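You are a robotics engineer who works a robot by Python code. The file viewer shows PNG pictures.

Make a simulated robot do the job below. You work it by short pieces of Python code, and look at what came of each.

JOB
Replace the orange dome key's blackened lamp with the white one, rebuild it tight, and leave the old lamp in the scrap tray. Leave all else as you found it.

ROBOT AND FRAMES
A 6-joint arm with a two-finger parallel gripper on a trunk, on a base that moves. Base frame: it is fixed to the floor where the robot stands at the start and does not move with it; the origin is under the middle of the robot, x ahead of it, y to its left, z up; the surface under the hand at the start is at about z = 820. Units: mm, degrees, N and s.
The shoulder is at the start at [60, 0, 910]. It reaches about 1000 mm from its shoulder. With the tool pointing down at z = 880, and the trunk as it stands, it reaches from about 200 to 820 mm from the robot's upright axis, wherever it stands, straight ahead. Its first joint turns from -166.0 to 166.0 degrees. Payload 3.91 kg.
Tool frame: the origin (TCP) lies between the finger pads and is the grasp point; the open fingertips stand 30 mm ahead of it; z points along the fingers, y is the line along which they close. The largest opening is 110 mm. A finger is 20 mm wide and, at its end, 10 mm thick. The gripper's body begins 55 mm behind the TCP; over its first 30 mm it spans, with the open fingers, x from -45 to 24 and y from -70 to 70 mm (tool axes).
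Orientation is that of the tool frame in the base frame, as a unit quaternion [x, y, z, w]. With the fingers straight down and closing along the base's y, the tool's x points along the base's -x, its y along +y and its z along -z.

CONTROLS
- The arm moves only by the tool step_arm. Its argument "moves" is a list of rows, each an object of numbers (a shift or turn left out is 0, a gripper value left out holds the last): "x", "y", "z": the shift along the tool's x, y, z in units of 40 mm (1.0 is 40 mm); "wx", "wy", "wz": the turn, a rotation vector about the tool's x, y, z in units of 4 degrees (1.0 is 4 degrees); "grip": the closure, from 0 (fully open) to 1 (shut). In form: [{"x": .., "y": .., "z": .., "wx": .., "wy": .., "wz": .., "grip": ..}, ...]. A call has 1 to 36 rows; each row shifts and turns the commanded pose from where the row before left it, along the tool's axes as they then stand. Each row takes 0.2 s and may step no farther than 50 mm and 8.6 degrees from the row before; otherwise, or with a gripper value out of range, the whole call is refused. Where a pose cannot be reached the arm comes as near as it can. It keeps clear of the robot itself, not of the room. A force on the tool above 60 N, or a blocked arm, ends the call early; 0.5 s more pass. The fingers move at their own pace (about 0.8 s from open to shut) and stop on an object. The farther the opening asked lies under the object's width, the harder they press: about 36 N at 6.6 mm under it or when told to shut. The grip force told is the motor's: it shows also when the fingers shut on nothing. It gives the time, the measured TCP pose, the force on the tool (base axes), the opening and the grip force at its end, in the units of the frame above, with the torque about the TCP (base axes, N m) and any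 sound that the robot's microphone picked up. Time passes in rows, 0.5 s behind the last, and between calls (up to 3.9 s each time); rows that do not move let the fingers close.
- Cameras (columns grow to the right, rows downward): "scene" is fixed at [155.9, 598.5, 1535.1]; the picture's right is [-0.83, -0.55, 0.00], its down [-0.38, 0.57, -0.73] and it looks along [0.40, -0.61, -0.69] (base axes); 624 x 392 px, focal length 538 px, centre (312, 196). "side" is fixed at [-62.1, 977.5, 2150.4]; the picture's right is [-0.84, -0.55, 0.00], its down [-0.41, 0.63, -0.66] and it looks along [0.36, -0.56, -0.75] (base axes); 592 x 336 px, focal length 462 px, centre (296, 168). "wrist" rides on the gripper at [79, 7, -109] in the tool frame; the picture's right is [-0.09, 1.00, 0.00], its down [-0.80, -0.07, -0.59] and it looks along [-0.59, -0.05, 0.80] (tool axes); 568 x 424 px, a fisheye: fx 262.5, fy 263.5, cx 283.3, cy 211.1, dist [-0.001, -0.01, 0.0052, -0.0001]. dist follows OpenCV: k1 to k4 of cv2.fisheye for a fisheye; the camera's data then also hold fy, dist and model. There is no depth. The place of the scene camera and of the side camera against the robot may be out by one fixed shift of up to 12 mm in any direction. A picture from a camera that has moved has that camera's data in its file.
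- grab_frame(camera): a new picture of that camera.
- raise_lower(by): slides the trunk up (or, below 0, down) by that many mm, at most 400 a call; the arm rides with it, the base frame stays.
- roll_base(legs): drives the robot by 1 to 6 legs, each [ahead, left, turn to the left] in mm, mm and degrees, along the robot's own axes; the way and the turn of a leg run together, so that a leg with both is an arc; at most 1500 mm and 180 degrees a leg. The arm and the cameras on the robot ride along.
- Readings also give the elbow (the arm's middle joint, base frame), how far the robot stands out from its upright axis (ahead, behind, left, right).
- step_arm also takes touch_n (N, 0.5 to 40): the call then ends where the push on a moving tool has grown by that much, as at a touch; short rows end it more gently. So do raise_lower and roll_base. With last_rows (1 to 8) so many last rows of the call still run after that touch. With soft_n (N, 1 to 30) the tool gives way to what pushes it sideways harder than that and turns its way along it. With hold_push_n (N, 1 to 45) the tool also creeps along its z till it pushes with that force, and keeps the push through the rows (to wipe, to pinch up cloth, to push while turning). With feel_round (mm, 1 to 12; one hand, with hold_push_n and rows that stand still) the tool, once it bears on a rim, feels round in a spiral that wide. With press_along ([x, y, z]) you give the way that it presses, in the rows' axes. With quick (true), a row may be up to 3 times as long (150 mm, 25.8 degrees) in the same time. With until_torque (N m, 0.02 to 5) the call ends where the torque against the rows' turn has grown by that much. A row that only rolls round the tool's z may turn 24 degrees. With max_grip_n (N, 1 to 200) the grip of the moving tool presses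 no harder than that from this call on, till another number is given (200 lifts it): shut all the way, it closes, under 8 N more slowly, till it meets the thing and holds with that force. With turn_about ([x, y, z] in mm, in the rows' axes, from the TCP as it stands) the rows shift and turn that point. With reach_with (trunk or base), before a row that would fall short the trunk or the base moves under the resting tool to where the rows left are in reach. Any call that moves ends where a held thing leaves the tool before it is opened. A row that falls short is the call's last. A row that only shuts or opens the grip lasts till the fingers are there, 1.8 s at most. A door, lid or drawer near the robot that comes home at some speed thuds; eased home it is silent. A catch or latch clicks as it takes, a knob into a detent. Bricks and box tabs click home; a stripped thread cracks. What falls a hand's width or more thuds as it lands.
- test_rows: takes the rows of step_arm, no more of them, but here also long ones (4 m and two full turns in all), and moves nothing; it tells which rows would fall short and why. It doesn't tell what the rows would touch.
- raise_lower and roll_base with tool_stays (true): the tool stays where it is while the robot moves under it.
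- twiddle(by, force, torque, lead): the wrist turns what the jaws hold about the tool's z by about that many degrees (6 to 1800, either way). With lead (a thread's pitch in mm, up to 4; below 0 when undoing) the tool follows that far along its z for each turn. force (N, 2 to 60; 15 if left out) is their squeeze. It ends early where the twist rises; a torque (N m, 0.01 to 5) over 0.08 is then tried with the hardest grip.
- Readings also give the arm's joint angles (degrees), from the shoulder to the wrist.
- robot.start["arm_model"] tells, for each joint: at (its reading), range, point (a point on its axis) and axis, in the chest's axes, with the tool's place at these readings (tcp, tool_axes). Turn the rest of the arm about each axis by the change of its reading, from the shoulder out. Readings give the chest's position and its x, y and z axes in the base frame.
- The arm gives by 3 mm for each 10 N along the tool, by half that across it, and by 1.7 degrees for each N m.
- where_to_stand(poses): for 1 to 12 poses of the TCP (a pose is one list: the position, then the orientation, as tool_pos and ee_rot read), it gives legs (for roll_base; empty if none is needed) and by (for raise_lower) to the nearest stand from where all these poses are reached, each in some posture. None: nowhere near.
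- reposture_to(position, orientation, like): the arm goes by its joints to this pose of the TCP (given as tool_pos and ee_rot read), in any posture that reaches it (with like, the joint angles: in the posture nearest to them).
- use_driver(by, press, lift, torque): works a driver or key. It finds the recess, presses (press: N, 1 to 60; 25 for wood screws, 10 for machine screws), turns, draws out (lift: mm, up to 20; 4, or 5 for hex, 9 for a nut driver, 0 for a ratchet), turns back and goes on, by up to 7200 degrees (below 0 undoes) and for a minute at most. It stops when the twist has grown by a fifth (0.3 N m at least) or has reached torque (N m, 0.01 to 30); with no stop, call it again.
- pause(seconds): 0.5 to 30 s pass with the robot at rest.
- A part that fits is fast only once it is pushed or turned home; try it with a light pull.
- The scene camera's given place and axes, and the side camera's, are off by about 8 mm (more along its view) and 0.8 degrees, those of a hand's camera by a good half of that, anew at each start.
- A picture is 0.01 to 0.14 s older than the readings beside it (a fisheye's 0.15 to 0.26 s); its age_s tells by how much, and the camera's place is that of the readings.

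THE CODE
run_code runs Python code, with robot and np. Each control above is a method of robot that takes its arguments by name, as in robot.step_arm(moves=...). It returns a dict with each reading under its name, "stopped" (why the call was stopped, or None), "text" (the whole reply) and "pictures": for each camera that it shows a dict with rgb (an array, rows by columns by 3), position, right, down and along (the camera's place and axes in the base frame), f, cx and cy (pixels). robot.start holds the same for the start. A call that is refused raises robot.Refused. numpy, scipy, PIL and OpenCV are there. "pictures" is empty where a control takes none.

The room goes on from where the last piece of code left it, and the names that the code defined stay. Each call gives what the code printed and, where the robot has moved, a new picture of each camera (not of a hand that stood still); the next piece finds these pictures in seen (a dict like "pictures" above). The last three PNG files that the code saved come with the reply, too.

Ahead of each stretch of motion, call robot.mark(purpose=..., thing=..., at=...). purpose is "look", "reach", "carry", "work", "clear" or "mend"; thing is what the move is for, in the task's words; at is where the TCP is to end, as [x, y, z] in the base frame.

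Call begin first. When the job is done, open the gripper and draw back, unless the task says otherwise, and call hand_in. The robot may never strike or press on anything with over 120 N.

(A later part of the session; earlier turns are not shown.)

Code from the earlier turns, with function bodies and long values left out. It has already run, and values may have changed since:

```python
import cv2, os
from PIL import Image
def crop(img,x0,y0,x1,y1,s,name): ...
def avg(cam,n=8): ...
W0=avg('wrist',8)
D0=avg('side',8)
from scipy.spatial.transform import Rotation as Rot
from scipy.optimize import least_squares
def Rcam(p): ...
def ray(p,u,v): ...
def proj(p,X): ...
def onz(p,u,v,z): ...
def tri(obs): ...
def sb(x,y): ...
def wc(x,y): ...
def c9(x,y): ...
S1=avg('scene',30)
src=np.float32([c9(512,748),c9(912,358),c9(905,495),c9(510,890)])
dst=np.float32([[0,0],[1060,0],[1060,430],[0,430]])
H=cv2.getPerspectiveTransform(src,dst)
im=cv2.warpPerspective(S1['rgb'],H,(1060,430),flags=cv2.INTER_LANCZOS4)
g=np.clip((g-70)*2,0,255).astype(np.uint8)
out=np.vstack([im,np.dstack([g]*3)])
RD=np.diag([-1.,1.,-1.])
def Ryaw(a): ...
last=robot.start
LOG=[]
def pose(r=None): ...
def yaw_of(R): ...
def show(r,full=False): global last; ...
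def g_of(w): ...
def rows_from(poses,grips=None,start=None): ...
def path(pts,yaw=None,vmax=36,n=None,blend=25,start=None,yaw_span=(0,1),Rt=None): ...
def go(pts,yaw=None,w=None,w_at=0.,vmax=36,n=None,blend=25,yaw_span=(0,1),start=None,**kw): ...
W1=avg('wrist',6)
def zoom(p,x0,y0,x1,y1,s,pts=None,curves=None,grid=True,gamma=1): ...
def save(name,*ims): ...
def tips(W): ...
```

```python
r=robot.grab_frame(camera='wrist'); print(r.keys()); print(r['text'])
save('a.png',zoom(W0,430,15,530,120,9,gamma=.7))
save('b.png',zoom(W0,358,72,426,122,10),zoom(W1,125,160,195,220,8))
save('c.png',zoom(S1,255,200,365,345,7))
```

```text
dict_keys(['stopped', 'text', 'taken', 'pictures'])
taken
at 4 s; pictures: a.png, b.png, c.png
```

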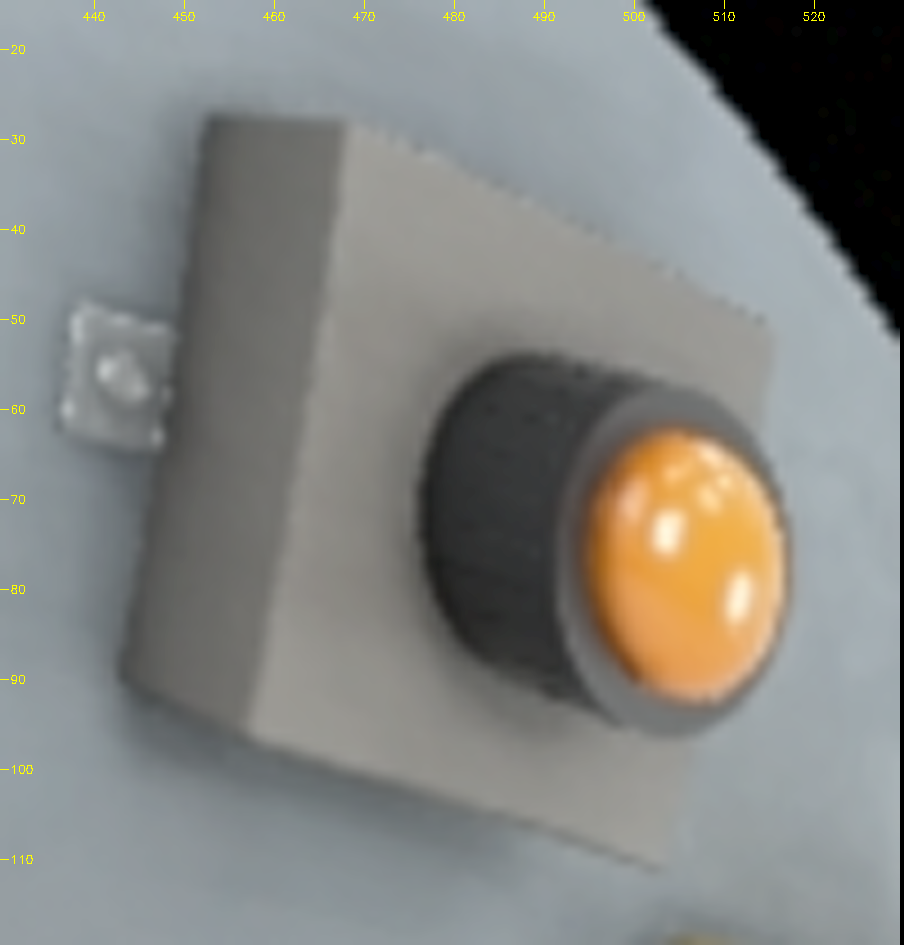

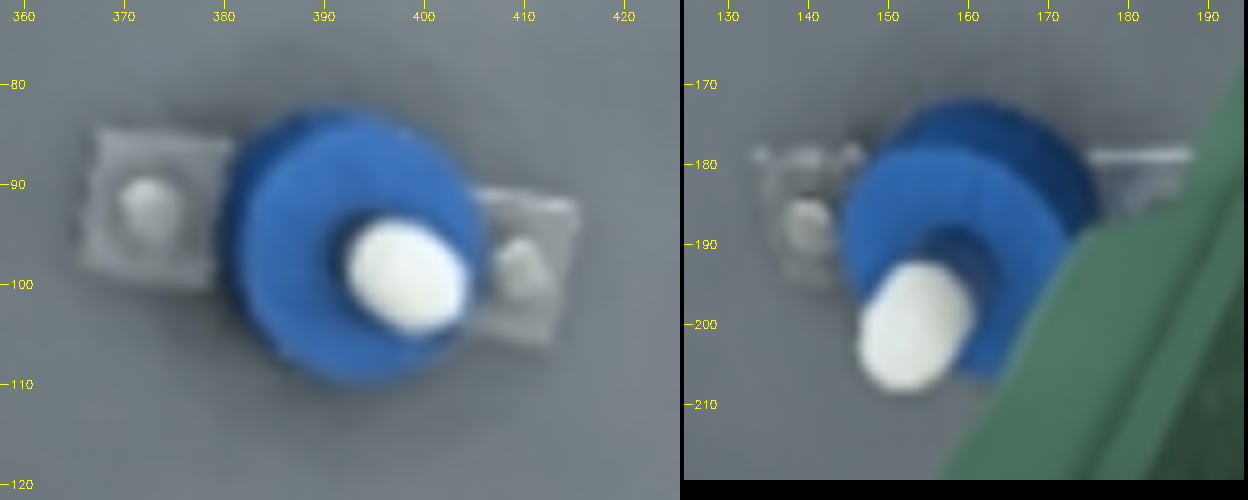

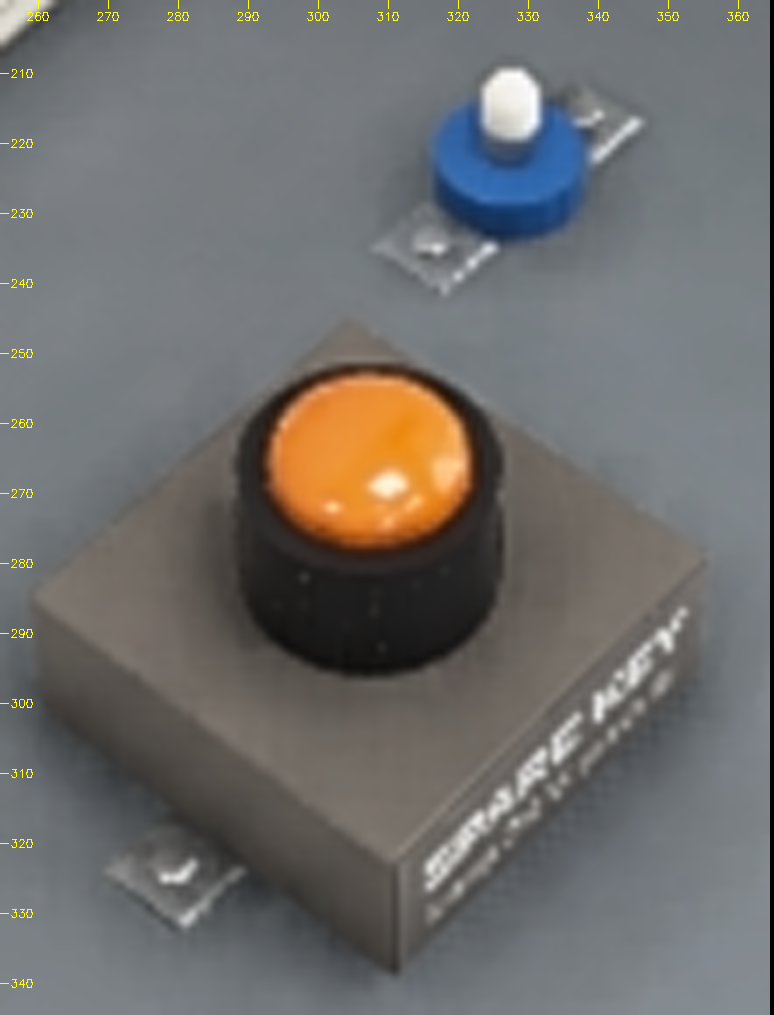

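```python
print(last['pictures'].keys(), last['ee_rot'])
ms=[]
for r in (robot.start,last):
    if 'wrist' in r['pictures']:
        p,R=pose(r); W=r['pictures']['wrist']; ms.append((R.T@(W['position']-p),R.T@Rcam(W))); print(ms[-1][0], np.round(ms[-1][1],4).tolist())
MT=np.mean([m[0] for m in ms],0); MR=Rot.from_matrix([m[1] for m in ms]).mean().as_matrix()
def toolof(W):
    R=Rcam(W)@MR.T; return W['position']-R@MT,R
print(toolof(W0)[0],toolof(W1)[0])
def setcam(p,pos,R):
    q=dict(p); q['position']=pos; q['right'],q['down'],q['along']=R.T; return q
def fix(p,v=None):
    v=v or V
    if p.get('model')=='fisheye':
        t,R=toolof(p)
        return setcam(p,t+R@(MT+[v['wx'],v['wy'],v['wz']]),R@Rot.from_rotvec([v['wa'],v['wb'],v['wc']],degrees=True).as_matrix()@MR)
    if p['f']>500:
        return setcam(p,p['position']+[v['sx'],v['sy'],v['sz']],Rot.from_rotvec([v['sa'],v['sb'],v['sc']],degrees=True).as_matrix()@Rcam(p))
    return p
PRI={}
for k in 'xyz': PRI['w'+k]=(0,4); PRI['s'+k]=(0,10)
for k in 'abc': PRI['w'+k]=(0,.45); PRI['s'+k]=(0,.8)
PRI.update(kx=(443,50),ky=(172,50),kyaw=(-7,20),ka=(53,20),kz=(863,20),tz=(820,5),rr=(26,10),rz=(900,20),hx=(503,30),hy=(19,30),hr=(17,10),hz=(834,20),tipz=(30,.5),tipx=(10,.3))
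def kc(sx,sy,top=True):
    def f(v):
        a=np.radians(v['kyaw']); c,s=np.cos(a),np.sin(a)
        return np.array([v['kx']+v['ka']*(c*sx-s*sy),v['ky']+v['ka']*(s*sx+c*sy),v['kz'] if top else v['tz']])
    return f
def tip(W,w,sx,sy):
    def f(v):
        p,R=toolof(W); return p+R@np.array([sx*v['tipx'],sy*w/2,v['tipz']])
    return f
PTS=[]; CIR=[]
for W,w,uv in ((W0,109.9,[(186.3,164.5),(193.8,190.5),(369.3,149),(367.5,176.5)]),(W1,75.7,[(212.3,161.5),(218.2,188),(342,149.7),(341,178)])):
    for (sx,sy),u in zip([(1,-1),(-1,-1),(1,1),(-1,1)],uv): PTS.append((W,tip(W,w,sx,sy),u,.7))
PTS+=[(W1,kc(-1,-1),(218.7,72),.6),(W1,kc(-1,1),(355.6,77),.6),(W1,kc(1,-1),(225.7,188.3),.6),(W1,kc(1,1),(338.7,192),.6),
 (W0,kc(-1,-1),(468.2,28),.6),(W0,kc(-1,1),(515.7,51),.7),(W0,kc(1,-1),(457,96.5),.6),(W0,kc(1,1),(503,111.4),.6),(W0,kc(-1,-1,0),(452.5,27),.7),(W0,kc(1,-1,0),(442.7,90),.7),
 (S1,kc(1,-1),(304.5,244.7),.6),(S1,kc(-1,-1),(355.8,279),.6),(S1,kc(1,1),(259,285),.6),(S1,kc(-1,1),(311.3,322.7),.6),(S1,kc(-1,1,0),(311.3,339),.7)]
ringtop=lambda v:(v['kx'],v['ky'],v['rz'],v['rr']); ringbot=lambda v:(v['kx'],v['ky'],v['kz'],v['rr'])
holdtop=lambda v:(v['hx'],v['hy'],v['hz'],v['hr']); holdbot=lambda v:(v['hx'],v['hy'],v['tz'],v['hr'])
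def px(x0,y0,s,L,off=0): return [(x0+(x-off+.5)/s-.5,y0+(y+.5)/s-.5) for x,y in L]
CIR+=[(W1,ringtop,px(200,55,7,[(316,680),(883,680),(600,938),(385,852),(815,852)]),.6),(W1,ringbot,px(200,55,7,[(600,332),(480,365),(720,368)]),.6),
 (W0,ringtop,px(430,15,9,[(792,560),(670,737),(675,386),(556,570)]),.6),(W0,ringbot,px(430,15,9,[(420,510),(450,400),(450,625)]),.6),
 (S1,ringtop,px(255,200,7,[(370,363),(236,465),(504,465)]),.6),(S1,ringbot,px(255,200,7,[(370,676),(280,645),(460,645)]),.6),
 (W0,holdtop,px(358,72,10,[(242,250),(487,240),(360,383),(365,115)]),.6),(W1,holdtop,px(125,160,8,[(838,235),(930,147),(1030,182),(985,376)],684),.6),
 (W1,holdbot,px(125,160,8,[(970,99),(1060,135)],684),.7),(S1,holdtop,px(255,200,7,[(433,152),(588,152),(510,206)]),.6),(S1,holdbot,px(255,200,7,[(510,239)]),.7)]
def circ(c,n=60):
    a=np.linspace(0,2*np.pi,n); return np.stack([c[0]+c[3]*np.cos(a),c[1]+c[3]*np.sin(a),np.full(n,c[2])],1)
def cres(p,c,u):
    X=onz(p,u[0],u[1],c[2]); a=np.arctan2(X[1]-c[1],X[0]-c[0])
    q=proj(p,[[c[0]+c[3]*np.cos(b),c[1]+c[3]*np.sin(b),c[2]] for b in (a,a+.01)])
    t=q[1]-q[0]; t/=np.linalg.norm(t); d=np.array(u)-q[0]
    return d[0]*t[1]-d[1]*t[0]
EXTRA=[]
def BA(verbose=True):
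    global V
    ks=list(PRI)
    def res(x):
        v=dict(zip(ks,x)); out=[(v[k]-PRI[k][0])/PRI[k][1] for k in ks]; cache={}
        def F(p):
            if id(p) not in cache: cache[id(p)]=fix(p,v)
            return cache[id(p)]
        for p,f,u,s in PTS: out+=list((proj(F(p),f(v))[0]-u)/s)
        for p,f,us,s in CIR: out+=[cres(F(p),f(v),u)/s for u in us]
        for f in EXTRA: out+=list(np.atleast_1d(f(v)))
        return np.array(out)
    x0=[globals().get('V',{}).get(k,PRI[k][0]) for k in ks]
    s=least_squares(res,x0,loss='soft_l1',f_scale=2,diff_step=None); V=dict(zip(ks,s.x))
    sd=np.sqrt(np.diag(np.linalg.inv(s.jac.T@s.jac)))
    if verbose:
        print(', '.join('%s %.2f±%.2f'%(k,V[k],d) for k,d in zip(ks,sd))); print('rms',np.sqrt(np.mean(s.fun**2)))
    return s
s=BA(); print(s.fun[len(PRI):])
```

```text
dict_keys([]) [0.0, 1.0, 0.0, 0.0]
[  79.3     7.22 -108.69] [[-0.087, -0.8011, -0.5921], [0.9962, -0.0688, -0.0534], [0.0021, -0.5945, 0.8041]]
[ 501.3 -143.4 1092. ] [443.89 172.35 964.77]
wx -8.73±0.71, sx -4.48±5.19, wy 2.41±0.52, sy 7.78±5.01, wz 0.94±0.75, sz 6.82±6.04, wa -0.22±0.14, sa 0.20±0.38, wb -0.03±0.26, sb -0.24±0.42, wc 0.18±0.12, sc 0.07±0.28, kx 449.80±0.63, ky 176.75±0.30, kyaw -7.28±0.22, ka 54.11±0.27, kz 861.95±1.23, tz 818.62±1.26, rr 28.93±0.23, rz 900.60±1.25, hx 510.21±1.01, hy 23.43±0.84, hr 20.28±0.31, hz 831.46±1.07, tipz 29.99±0.49, tipx 9.43±0.17
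rms 0.5119343668559312
[-0.31 -0.    0.18  0.15  0.55 -0.49  0.06  0.29 -0.13 -0.61  1.    0.11 -0.84  0.22 -0.27  0.41 -0.47  0.37  0.01  0.73  0.54  0.52  0.38 -0.23
  0.9  -0.23  0.18  0.17  0.16 -0.06 -0.13 -0.14 -0.13 -0.11 -0.4  -0.21  0.36  0.15  0.38 -1.   -0.07 -1.19 -0.32  0.48 -0.01  0.   -0.11 -0.13
 -0.01 -0.47 -0.85 -0.45  0.52  0.53  0.13  0.27 -0.67 -1.01  0.9   0.59  0.4   0.36 -0.26 -0.27  0.53  0.54  0.85  0.08  0.38 -0.62 -0.39  0.13
  0.77 -0.22  0.24 -0.2  -0.41  0.27 -0.25 -0.04  0.13]
at 4 s; pictures: none, as the robot has not moved
```

```python
PRI['gap']=(0,2)
def tip(W,w,sx,sy):
    def f(v):
        p,R=toolof(W); return p+R@np.array([sx*v['tipx'],sy*(w+v['gap'])/2,v['tipz']])
    return f
i=0
for W,w in ((W0,109.9),(W1,75.7)):
    for (sx,sy) in [(1,-1),(-1,-1),(1,1),(-1,1)]:
        PTS[i]=(W,tip(W,w,sx,sy),PTS[i][2],.7); i+=1
s=BA()
def nowpose():
    W=robot.grab_frame(camera='wrist')['pictures']['wrist']; return toolof(W)
robot.mark(purpose='reach',thing="the dome key's black ring",at=[448,176,938])
st=(np.array([443,172,965.]),Ryaw(0))
r=go([[448,176,938]],yaw=-70,start=st)
W2=avg('wrist',6); print(toolof(W2)[0],yaw_of(toolof(W2)[1]))
f=fix(W2)
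save('a.png',zoom(W2,180,50,390,230,5,pts=proj(f,[kc(a,b)(V) for a in(-1,1) for b in (-1,1)]),curves=[proj(f,circ(ringtop(V))),proj(f,circ(ringbot(V)))],gamma=.7))
```

```text
wx -7.56±1.08, sx -5.46±5.26, wy 2.60±0.55, sy 8.23±5.03, wz -1.28±1.71, sz 8.50±6.23, wa -0.22±0.14, sa 0.16±0.38, wb -0.03±0.26, sb -0.25±0.42, wc 0.19±0.12, sc 0.06±0.28, kx 448.67±1.01, ky 176.91±0.31, kyaw -7.28±0.22, ka 54.12±0.27, kz 864.11±1.94, tz 820.74±1.94, rr 28.93±0.23, rz 902.76±1.96, hx 509.08±1.27, hy 23.54±0.83, hr 20.27±0.31, hz 833.64±1.86, tipz 30.05±0.50, tipx 9.57±0.19, gap 1.63±1.14
rms 0.48259278547765777
t 7.1 pos [448.1 176.6 938.7] yaw -70.0 zaxis [-0.07 -0.09] F [0.1, 0.5, -0.5] M [0.01, 0.04, -0.01] w 75.7 gf 0.0 stop None ["joints allow a turn about the tool's z of: [70.0, -270.0]"]
[446.55 176.19 937.62] -70.2562656311738
at 7 s; pictures: scene, wrist, side, a.png
```

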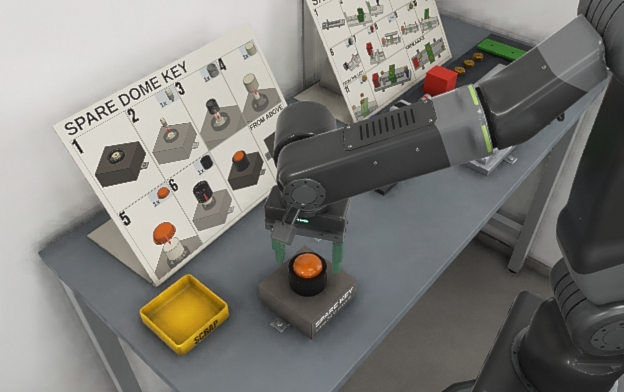

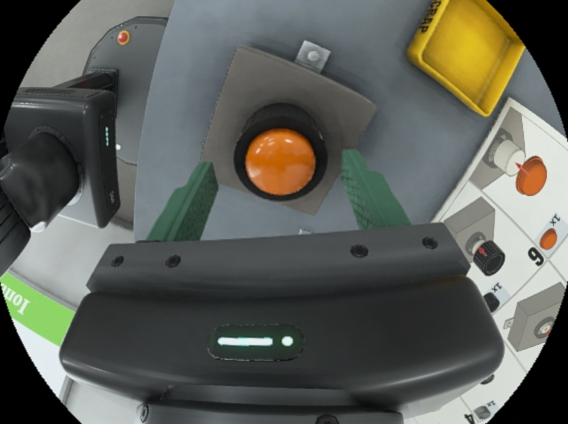

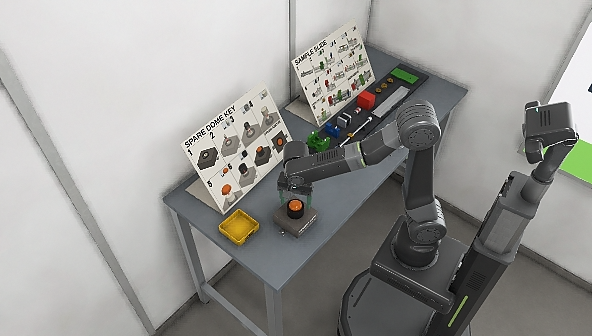

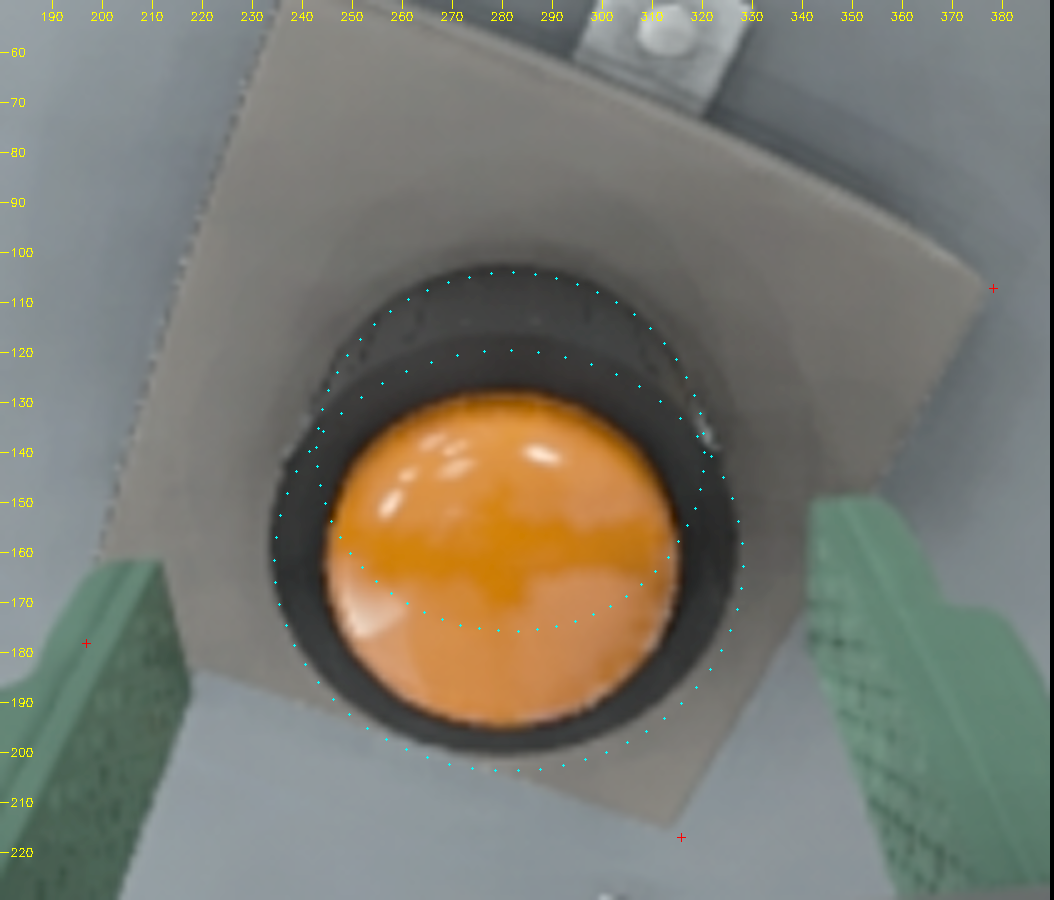

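```python
print(toolof(seen['wrist']), seen['wrist']['position'], W2['position'])
r=robot.pause(seconds=0.5); show(r,True)
print(nowpose())
p,R=pose(r); print(R.T@(W2['position']-p), np.round(R.T@Rcam(W2),4))
save('a.png',zoom(W2,200,35,390,225,6,gamma=.7))
```

```text
(array([446.55, 176.19, 937.62]), array([[-0.34,  0.94, -0.  ],
       [ 0.94,  0.34, -0.  ],
       [-0.  , -0.  , -1.  ]])) [ 426.7  253.6 1046.1] [ 426.7  253.6 1046.1]
t: 7.6
tool_pos: [448.1, 176.6, 938.8]
ee_rot: [0.574, 0.819, 0.0, 0.001]
wrist_force: [-0.5, 0.0, 0.2]
mean force: [0.29, -0.08, 0.32]
moment: [0.0, 0.0, -0.03]
width: 75.7
gripper_force: 0.0
joint angles: [-33.2, 21.1, 0.0, 91.6, -0.1, 67.4, 103.3]
elbow: [148.0, 61.2, 1330.8]
trunk travel left (down, up): [-325.0, 215.0]
robot x, y, heading: [0.4, 0.8, -0.0]
stands out: [509.0, 280.0, 285.0, 280.0]
chest position: [0.6, 0.9, 909.8]
chest axes: [[1.0, 0.0, -0.0006], [0.0, 1.0, -0.0006], [0.0006, 0.0006, 1.0]]
(array([446.5 , 176.15, 937.81]), array([[-0.34,  0.94, -0.  ],
       [ 0.94,  0.34, -0.  ],
       [-0.  , -0.  , -1.  ]]))
[  79.51    6.28 -107.42] [[-0.09 -0.8  -0.59]
 [ 1.   -0.07 -0.06]
 [ 0.01 -0.6   0.8 ]]
at 8 s; pictures: scene, wrist, side, a.png
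```

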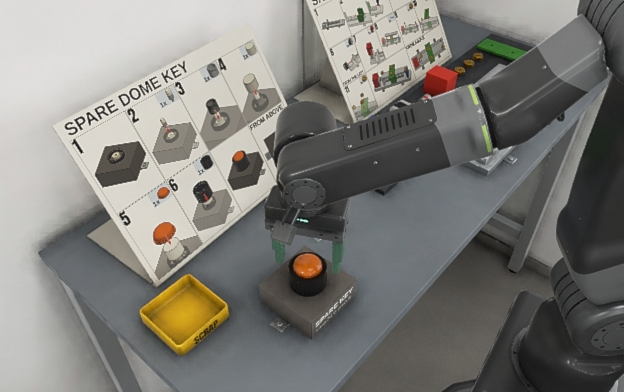

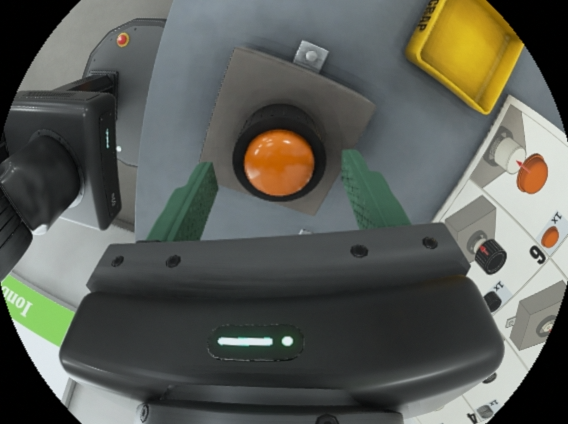

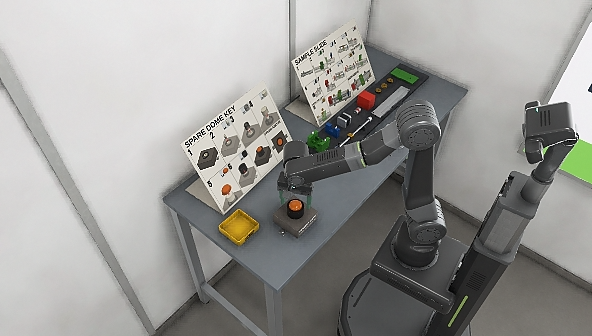

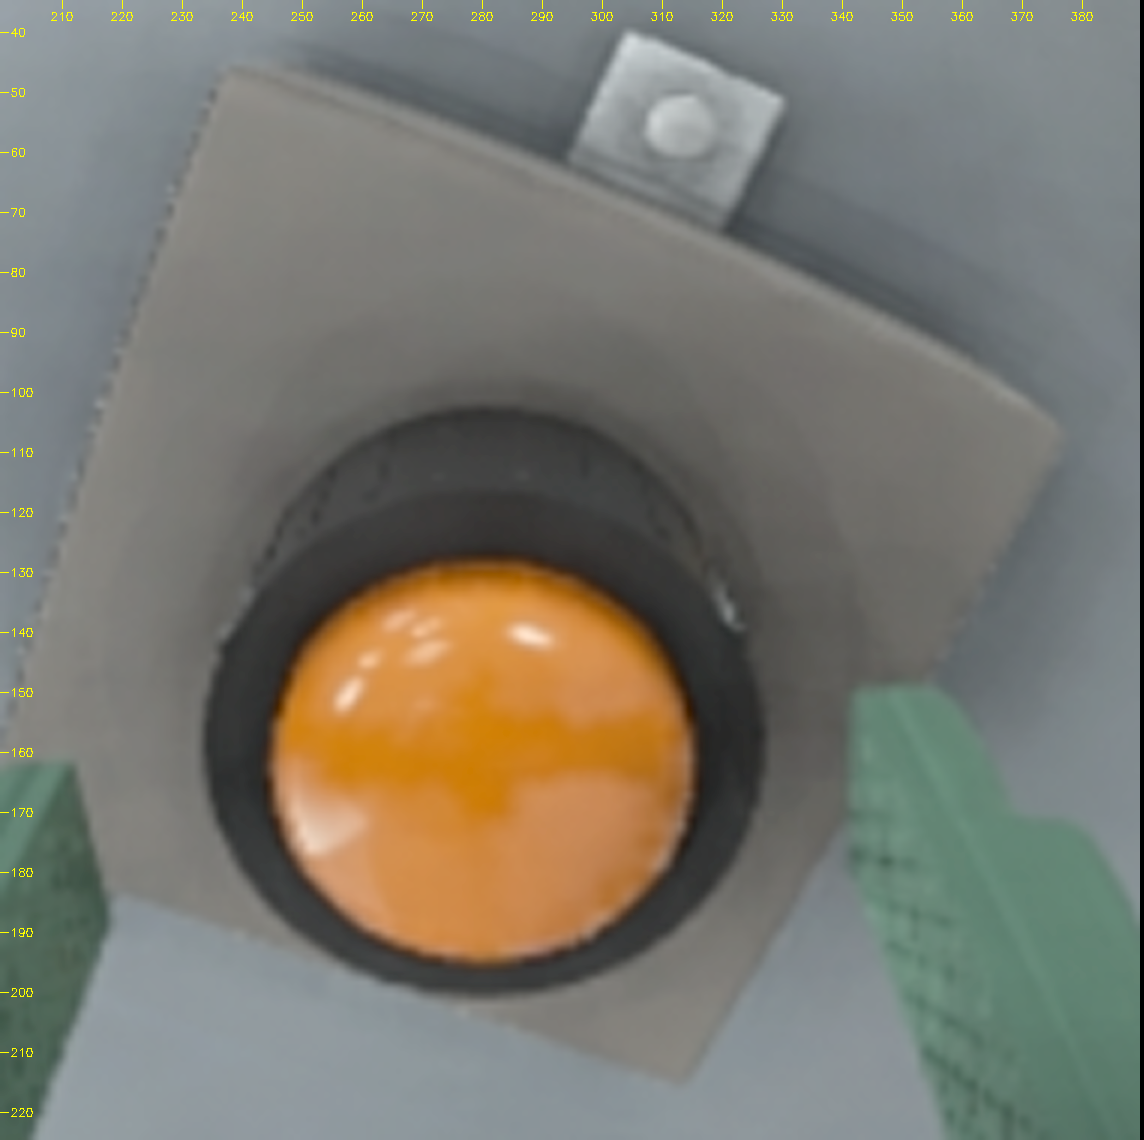

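```python
CMD=(np.array([448,176,938.]),Ryaw(-70))
NP=[0]
def tag(W,cmd,rd):
    t=toolof(W); L=[t,rd]+([cmd,cmd] if cmd is not None else [rd])
    W['tool']=(np.mean([a[0] for a in L],0),Rot.from_matrix([a[1] for a in L]).mean().as_matrix())
    W['id']=None
    return W
def reg(W,s=.35):
    W['id']='p%d'%NP[0]; NP[0]+=1
    for k in 'xyz': PRI[W['id']+k]=(0,s)
    for k in 'abc': PRI[W['id']+k]=(0,.08)
def tl(W,v):
    t,R=W['tool']; i=W.get('id')
    if i and i+'x' in v:
        t=t+[v[i+k] for k in 'xyz']; R=Rot.from_rotvec([v[i+k] for k in 'abc'],degrees=True).as_matrix()@R
    return t,R
def fix(p,v=None):
    v=v or V
    if p.get('model')=='fisheye':
        t,R=tl(p,v)
        return setcam(p,t+R@(MT+[v['wx'],v['wy'],v['wz']]),R@Rot.from_rotvec([v['wa'],v['wb'],v['wc']],degrees=True).as_matrix()@MR)
    if p['f']>500:
        return setcam(p,p['position']+[v['sx'],v['sy'],v['sz']],Rot.from_rotvec([v['sa'],v['sb'],v['sc']],degrees=True).as_matrix()@Rcam(p))
    return p
def tip(W,w,sx,sy):
    def f(v):
        p,R=tl(W,v); return p+R@np.array([sx*v['tipx'],sy*(w+v['gap'])/2,v['tipz']])
    return f
W2=avg('wrist',6)
tag(W0,(np.array([501.3,-143.4,1092.]),Ryaw(0)),pose(robot.start)); tag(W1,(np.array([443,172,965.]),Ryaw(0)),pose(LOG[0])); tag(W2,CMD,pose())
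reg(W0); reg(W1,.6); reg(W2)
i=0
for W,w in ((W0,109.9),(W1,75.7)):
    for (sx,sy) in [(1,-1),(-1,-1),(1,1),(-1,1)]:
        PTS[i]=(W,tip(W,w,sx,sy),PTS[i][2],.7); i+=1
save('a.png',zoom(W2,200,35,390,225,6,gamma=.7))
```

```text
at 8 s; pictures: a.png
```

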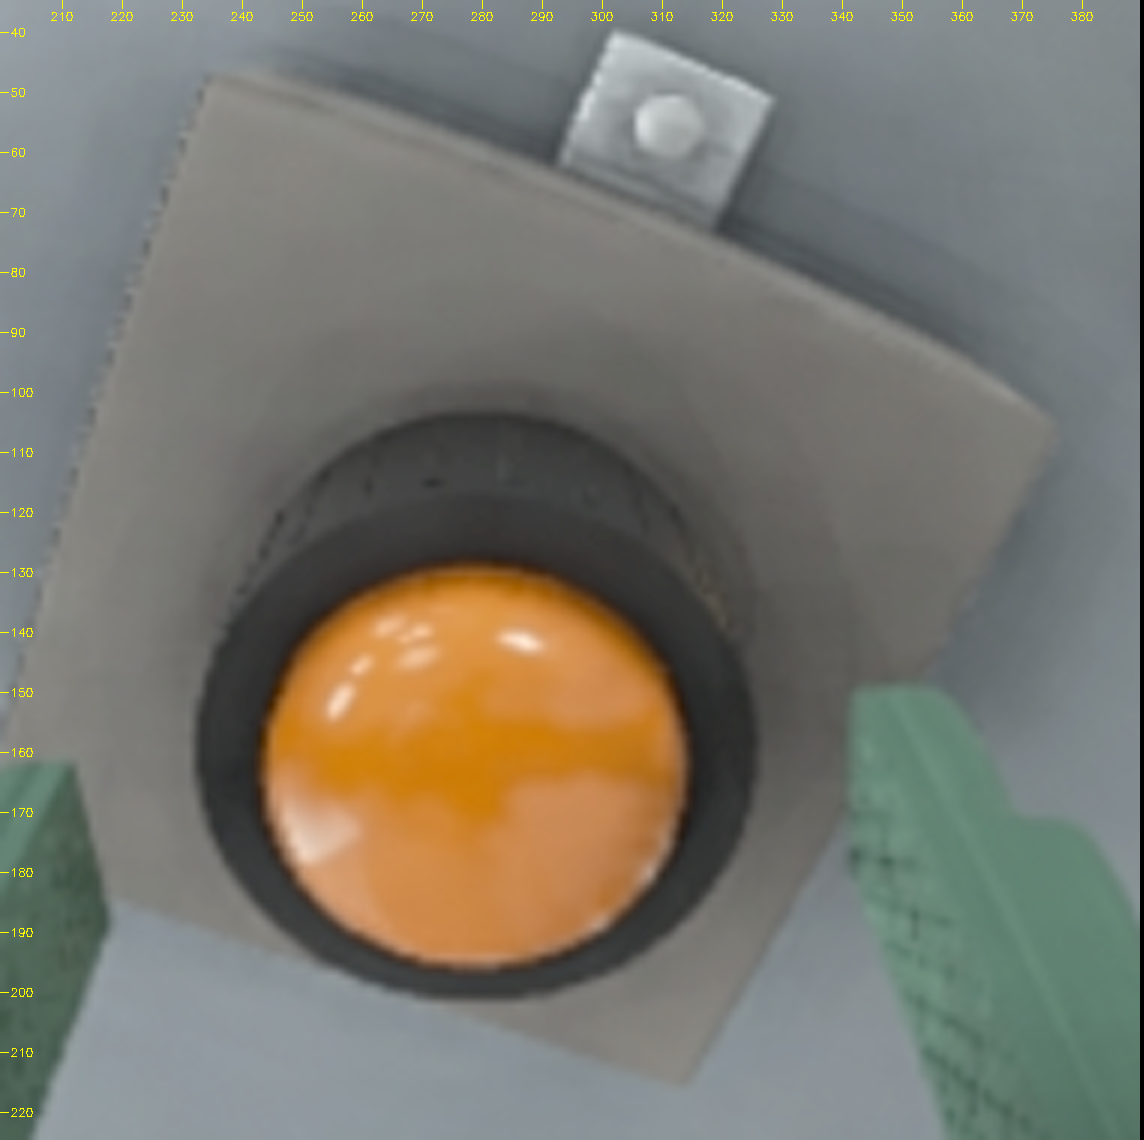

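```python
a=px(200,35,6,[(207,75),(1058,428),(686,1087)])
PTS+=[(W2,kc(-1,1),a[0],.6),(W2,kc(1,1),a[1],.6),(W2,kc(1,-1),a[2],.6)]
CIR+=[(W2,ringtop,px(200,35,6,[(195,745),(757,745),(480,1001),(480,492),(280,925),(675,925)]),.5),(W2,ringbot,px(200,35,6,[(480,411),(350,448),(615,450)]),.5)]
s=BA()
f=fix(W2)
save('a.png',zoom(W2,200,35,390,225,6,pts=proj(f,[kc(a,b)(V) for a in(-1,1) for b in (-1,1)]),curves=[proj(f,circ(ringtop(V))),proj(f,circ(ringbot(V)))],gamma=.7))
```

```text
wx -8.19±0.96, sx -6.01±5.31, wy 2.73±0.54, sy 8.91±5.03, wz -0.96±1.22, sz 7.35±6.18, wa -0.16±0.15, sa 0.11±0.38, wb 0.12±0.23, sb -0.22±0.42, wc 0.18±0.14, sc 0.11±0.28, kx 448.39±0.42, ky 176.87±0.53, kyaw -7.18±0.19, ka 54.16±0.26, kz 862.91±1.33, tz 819.41±1.49, rr 29.08±0.19, rz 900.81±1.22, hx 508.96±0.80, hy 23.27±0.84, hr 20.29±0.31, hz 832.37±1.45, tipz 30.03±0.49, tipx 9.53±0.18, gap 1.31±0.86, p0x 0.00±0.34, p0y 0.01±0.35, p0z -0.01±0.34, p0a -0.00±0.08, p0b 0.00±0.08, p0c -0.00±0.07, p1x -0.22±0.45, p1y 0.37±0.46, p1z -0.52±0.53, p1a 0.00±0.08, p1b -0.00±0.08, p1c 0.01±0.08, p2x 0.08±0.33, p2y -0.14±0.34, p2z 0.17±0.34, p2a 0.01±0.08, p2b 0.00±0.08, p2c -0.01±0.08
rms 0.48275377672183545
at 8 s; pictures: a.png
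```

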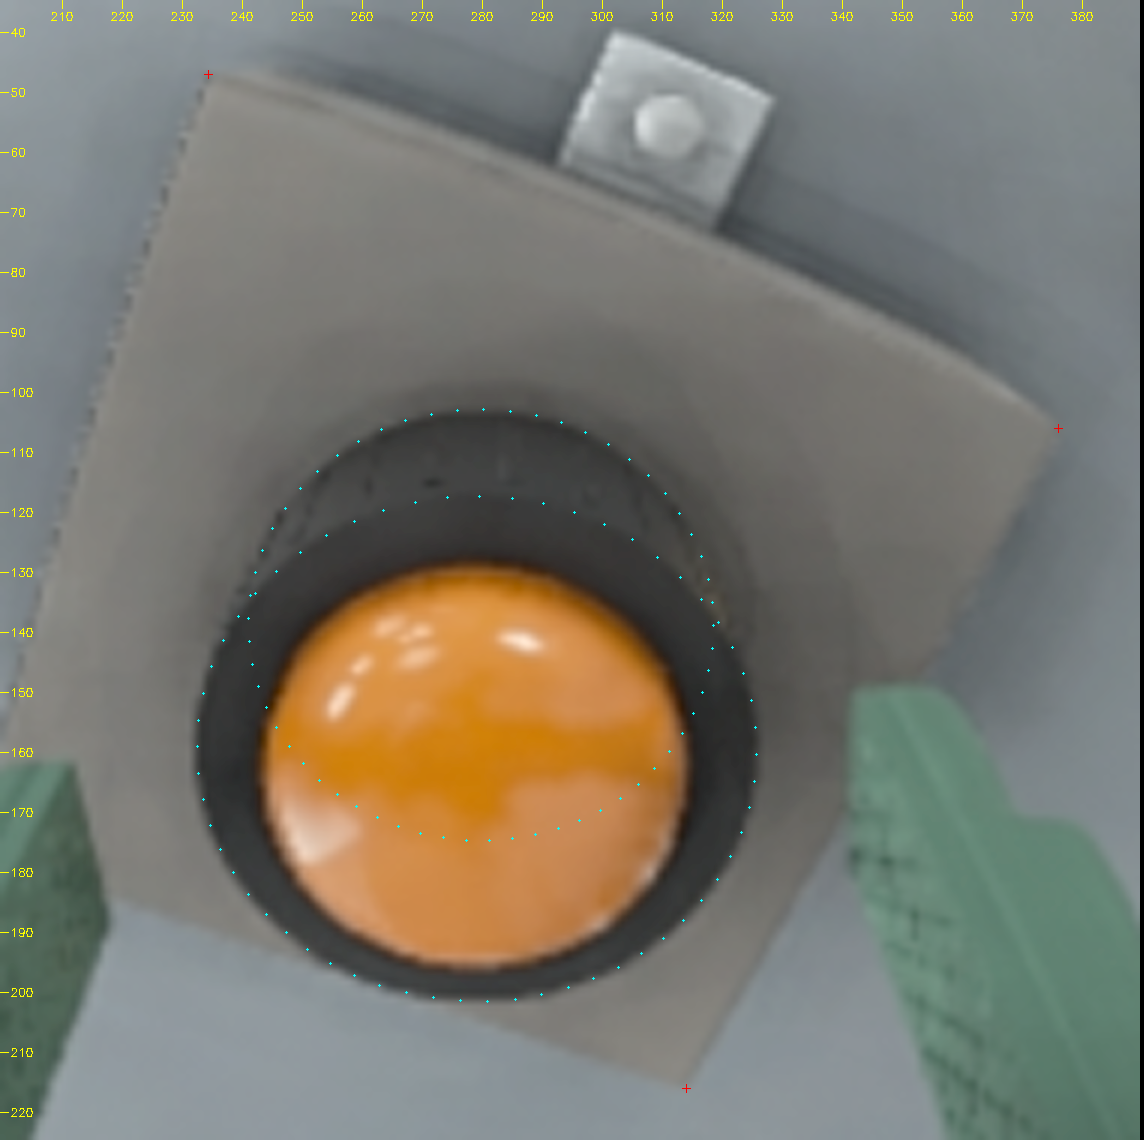

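```python
def go(pts,yaw=None,w=None,w_at=0.,vmax=36,n=None,blend=25,yaw_span=(0,1),tail=None,**kw):
    global CMD
    ps=path(pts,yaw,vmax,n,blend,start=CMD,yaw_span=yaw_span)
    gr=[None]*len(ps)
    if w is not None: gr[min(len(ps)-1,int(w_at*len(ps)))]=g_of(w)
    r=robot.step_arm(moves=rows_from(ps,gr,CMD)+(tail or []),**kw); show(r)
    CMD=ps[-1] if not r['stopped'] else pose(r)
    return r
def roll(deg,dz=0,n=None,**kw):
    "turn about tool z by deg (+ = clockwise from above), rising by dz"
    global CMD
    n=n or max(1,int(np.ceil(abs(deg)/20)))
    r=robot.step_arm(moves=[dict(wz=deg/n/4,z=-dz/n/40)]*n,**kw); show(r)
    CMD=(CMD[0]+[0,0,dz],CMD[1]@Rot.from_euler('z',deg,degrees=True).as_matrix()) if not r['stopped'] else pose(r)
    return r
KX,KY=448.4,176.8
robot.mark(purpose='reach',thing="the dome key's black ring",at=[KX,KY,903])
r=go([[KX,KY,903]],yaw=-70,n=4,tail=[dict(grip=1.0)],max_grip_n=35)
robot.mark(purpose='work',thing="unscrew the black ring",at=[KX,KY,903])
r=roll(-2)
r=roll(-4)
```

```text
t 10.0 pos [448.4 178.1 904.1] yaw -70.0 zaxis [ 0.03 -0.16] F [-1.0, -1.8, -0.3] M [-0.1, 0.16, -0.01] w 58.2 gf 35.6 stop None ["joints allow a turn about the tool's z of: [70.0, -270.0]"]
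t 10.5 pos [448.4 178.1 904.1] yaw -68.7 zaxis [-0.19 -0.28] F [-0.4, -1.3, -0.7] M [0.04, 0.01, -0.3] w 58.2 gf 35.6 stop None ["joints allow a turn about the tool's z of: [70.0, -270.0]"]
t 11.0 pos [448.4 178.1 904.1] yaw -64.5 zaxis [-0.03 -0.25] F [-1.8, 2.4, -0.1] M [0.05, -0.03, -0.29] w 58.2 gf 35.6 stop None ["joints allow a turn about the tool's z of: [70.0, -270.0]"]
at 11 s; pictures: scene, wrist, side
```

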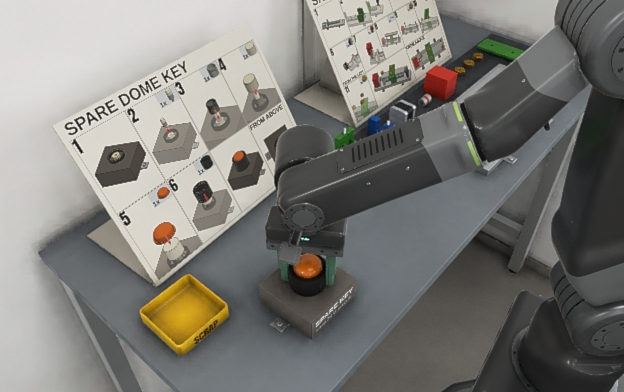

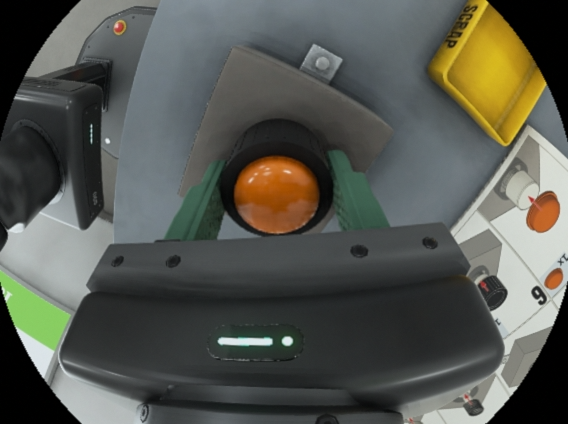

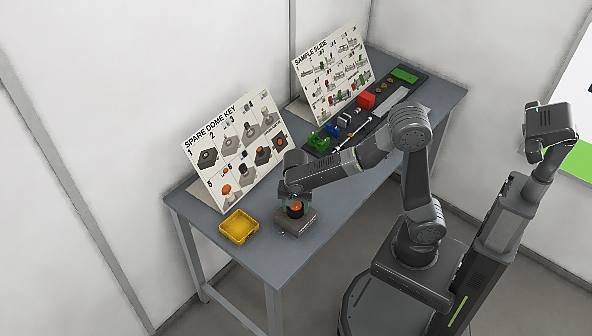

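```python
r=roll(-250,dz=1.7,n=14)
W3=avg('wrist',4)
save('a.png',zoom(W3,180,60,390,250,5,gamma=.6))
```

```text
t 14.3 pos [448.5 176.6 905.1] yaw -173.7 zaxis [-0.01  0.11] F [5.1, -0.1, 0.8] M [0.1, 0.12, 0.0] w 58.1 gf 35.6 stop None ["joints allow a turn about the tool's z of: [320.0, -20.0]"]
at 14 s; pictures: scene, wrist, side, a.png
```

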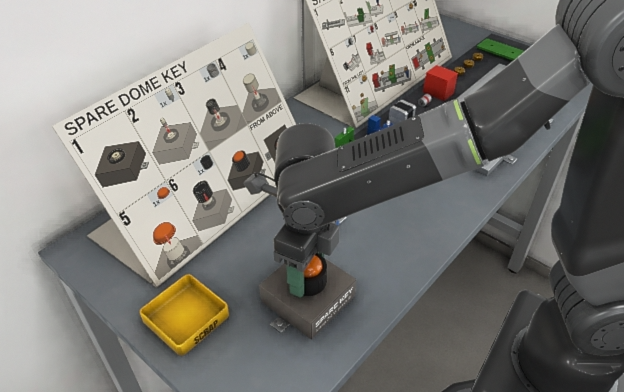

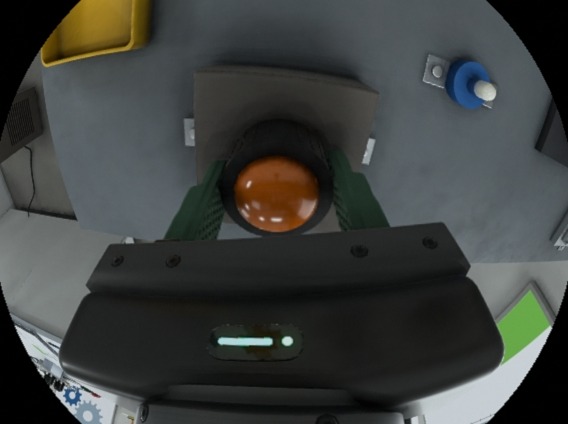

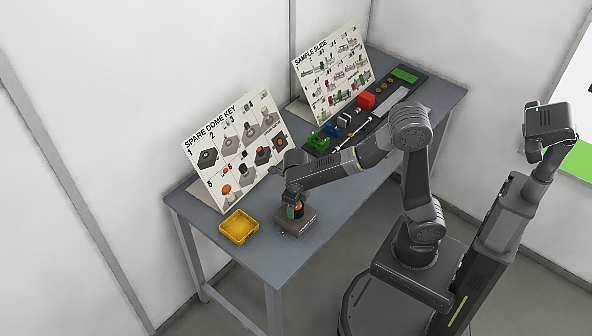

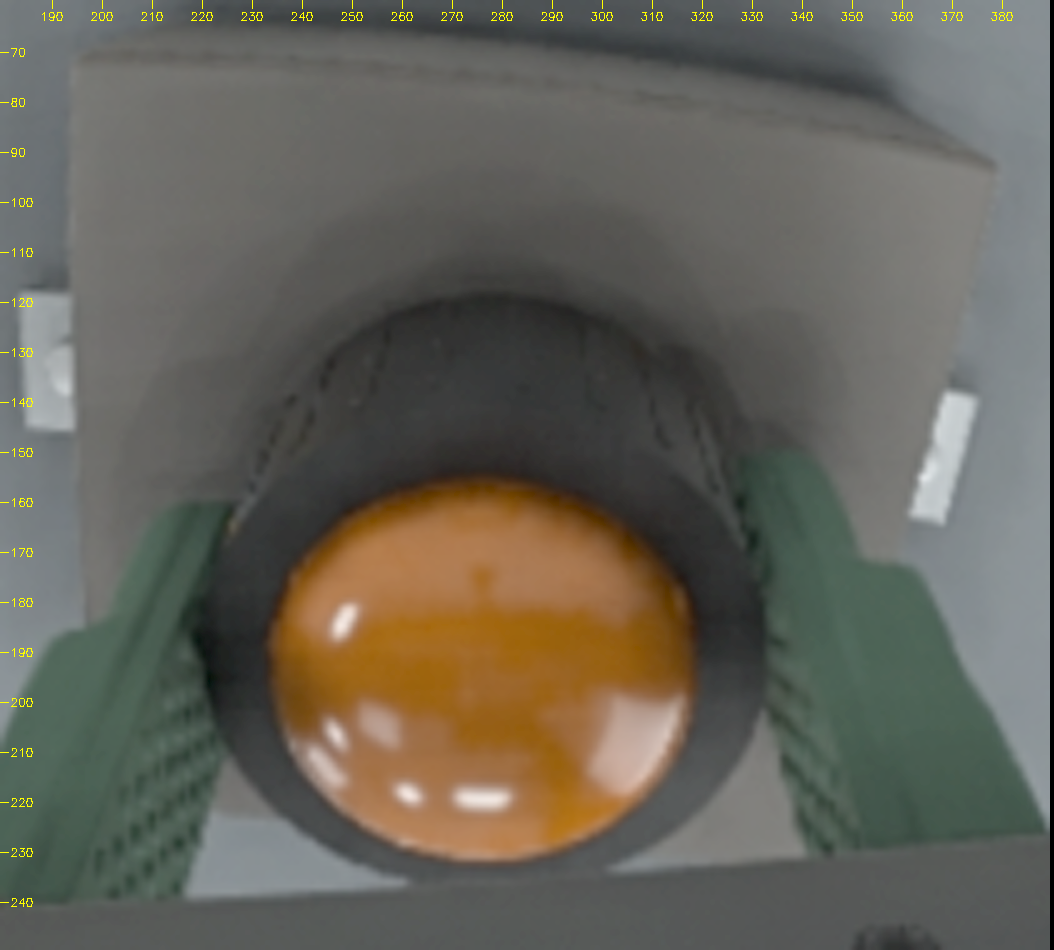

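```python
tag(W3,CMD,pose())
r=robot.step_arm(moves=[dict(z=-1.5/40),{},{}]); show(r); CMD=(CMD[0]+[0,0,1.5],CMD[1])
```

```text
t 14.9 pos [448.5 176.6 905.1] yaw -173.6 zaxis [-0.01  0.11] F [6.3, 0.3, -1.1] M [0.26, 0.24, -0.02] w 58.1 gf 35.4 stop None ['mean force: [4.07, 1.05, -1.09]', "joints allow a turn about the tool's z of: [320.0, -20.0]"]
at 15 s; pictures: scene, wrist, side
```

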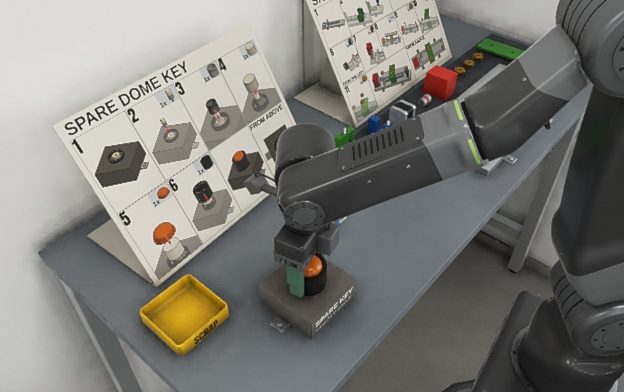

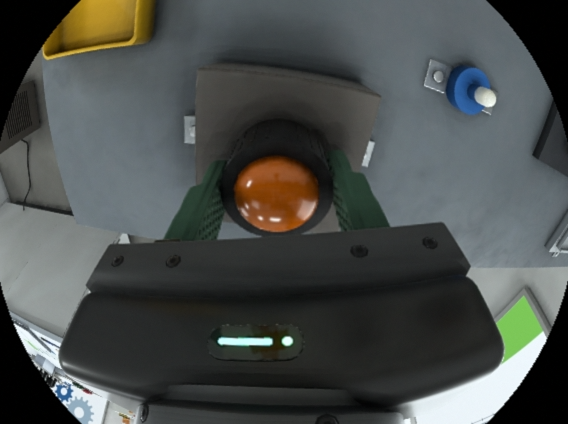

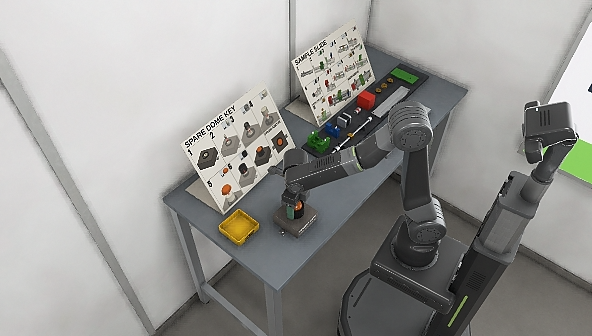

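```python
W3=avg('wrist',4); tag(W3,(np.array([448.4,176.8,904.9]),CMD[1]),pose())
def regrip(deg,dz=0,w=68,n=None,**kw):
    global CMD
    n=n or int(np.ceil(abs(deg)/23))
    rows=[dict(grip=g_of(w))]+[dict(wz=deg/n/4,z=-dz/n/40)]*n+[{},dict(grip=1.0)]
    r=robot.step_arm(moves=rows,**kw); show(r)
    CMD=(CMD[0]+[0,0,dz],CMD[1]@Rot.from_euler('z',deg,degrees=True).as_matrix())
    return r
r=regrip(310,dz=-1.5)
W4=avg('wrist',3); tag(W4,CMD,pose())
r=roll(-310,dz=3.6,n=16)
```

```text
t 20.6 pos [447.7 176.5 903.5] yaw -124.1 zaxis [-0.1  -0.05] F [-2.3, -1.5, 2.2] M [0.07, -0.08, 0.04] w 58.1 gf 35.5 stop None ['mean force: [-1.1, -0.78, 0.72]', "joints allow a turn about the tool's z of: [10.0, -330.0]"]
t 24.2 pos [447.6 176.7 907.7] yaw -173.8 zaxis [-0.12  0.11] F [-9.2, 1.1, -1.5] M [0.05, 0.04, 0.02] w 58.1 gf 36.1 stop None ["joints allow a turn about the tool's z of: [320.0, -20.0]"]
at 24 s; pictures: scene, wrist, side
```

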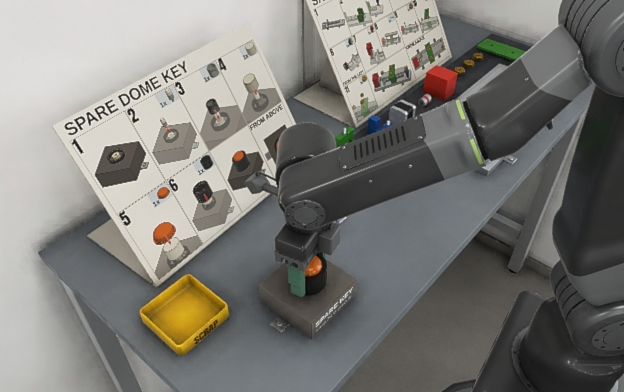

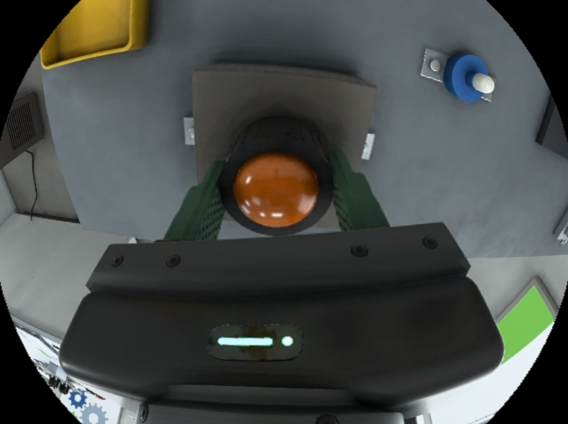

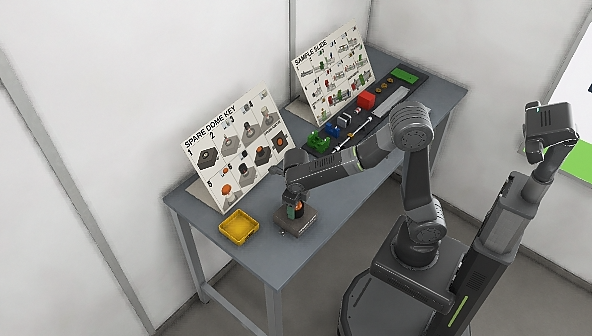

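```python
def shift(d,n=1,still=2,**kw):
    global CMD
    d=np.array(d,float); t=CMD[1].T@d/40/n
    r=robot.step_arm(moves=[dict(x=t[0],y=t[1],z=t[2])]*n+[{}]*still,**kw); show(r)
    CMD=(CMD[0]+d,CMD[1]) if not r['stopped'] else pose(r)
    return r
r=shift([-1,0,2.5])
print(CMD[0])
```

```text
t 24.9 pos [447.6 176.7 907.7] yaw -173.7 zaxis [-0.12  0.11] F [-4.4, 0.5, -7.7] M [0.06, -0.16, -0.01] w 58.1 gf 35.7 stop None ['mean force: [-3.92, 0.44, -6.8]', "joints allow a turn about the tool's z of: [320.0, -20.0]"]
[447.4 176.8 910.8]
at 25 s; pictures: scene, wrist, side
```

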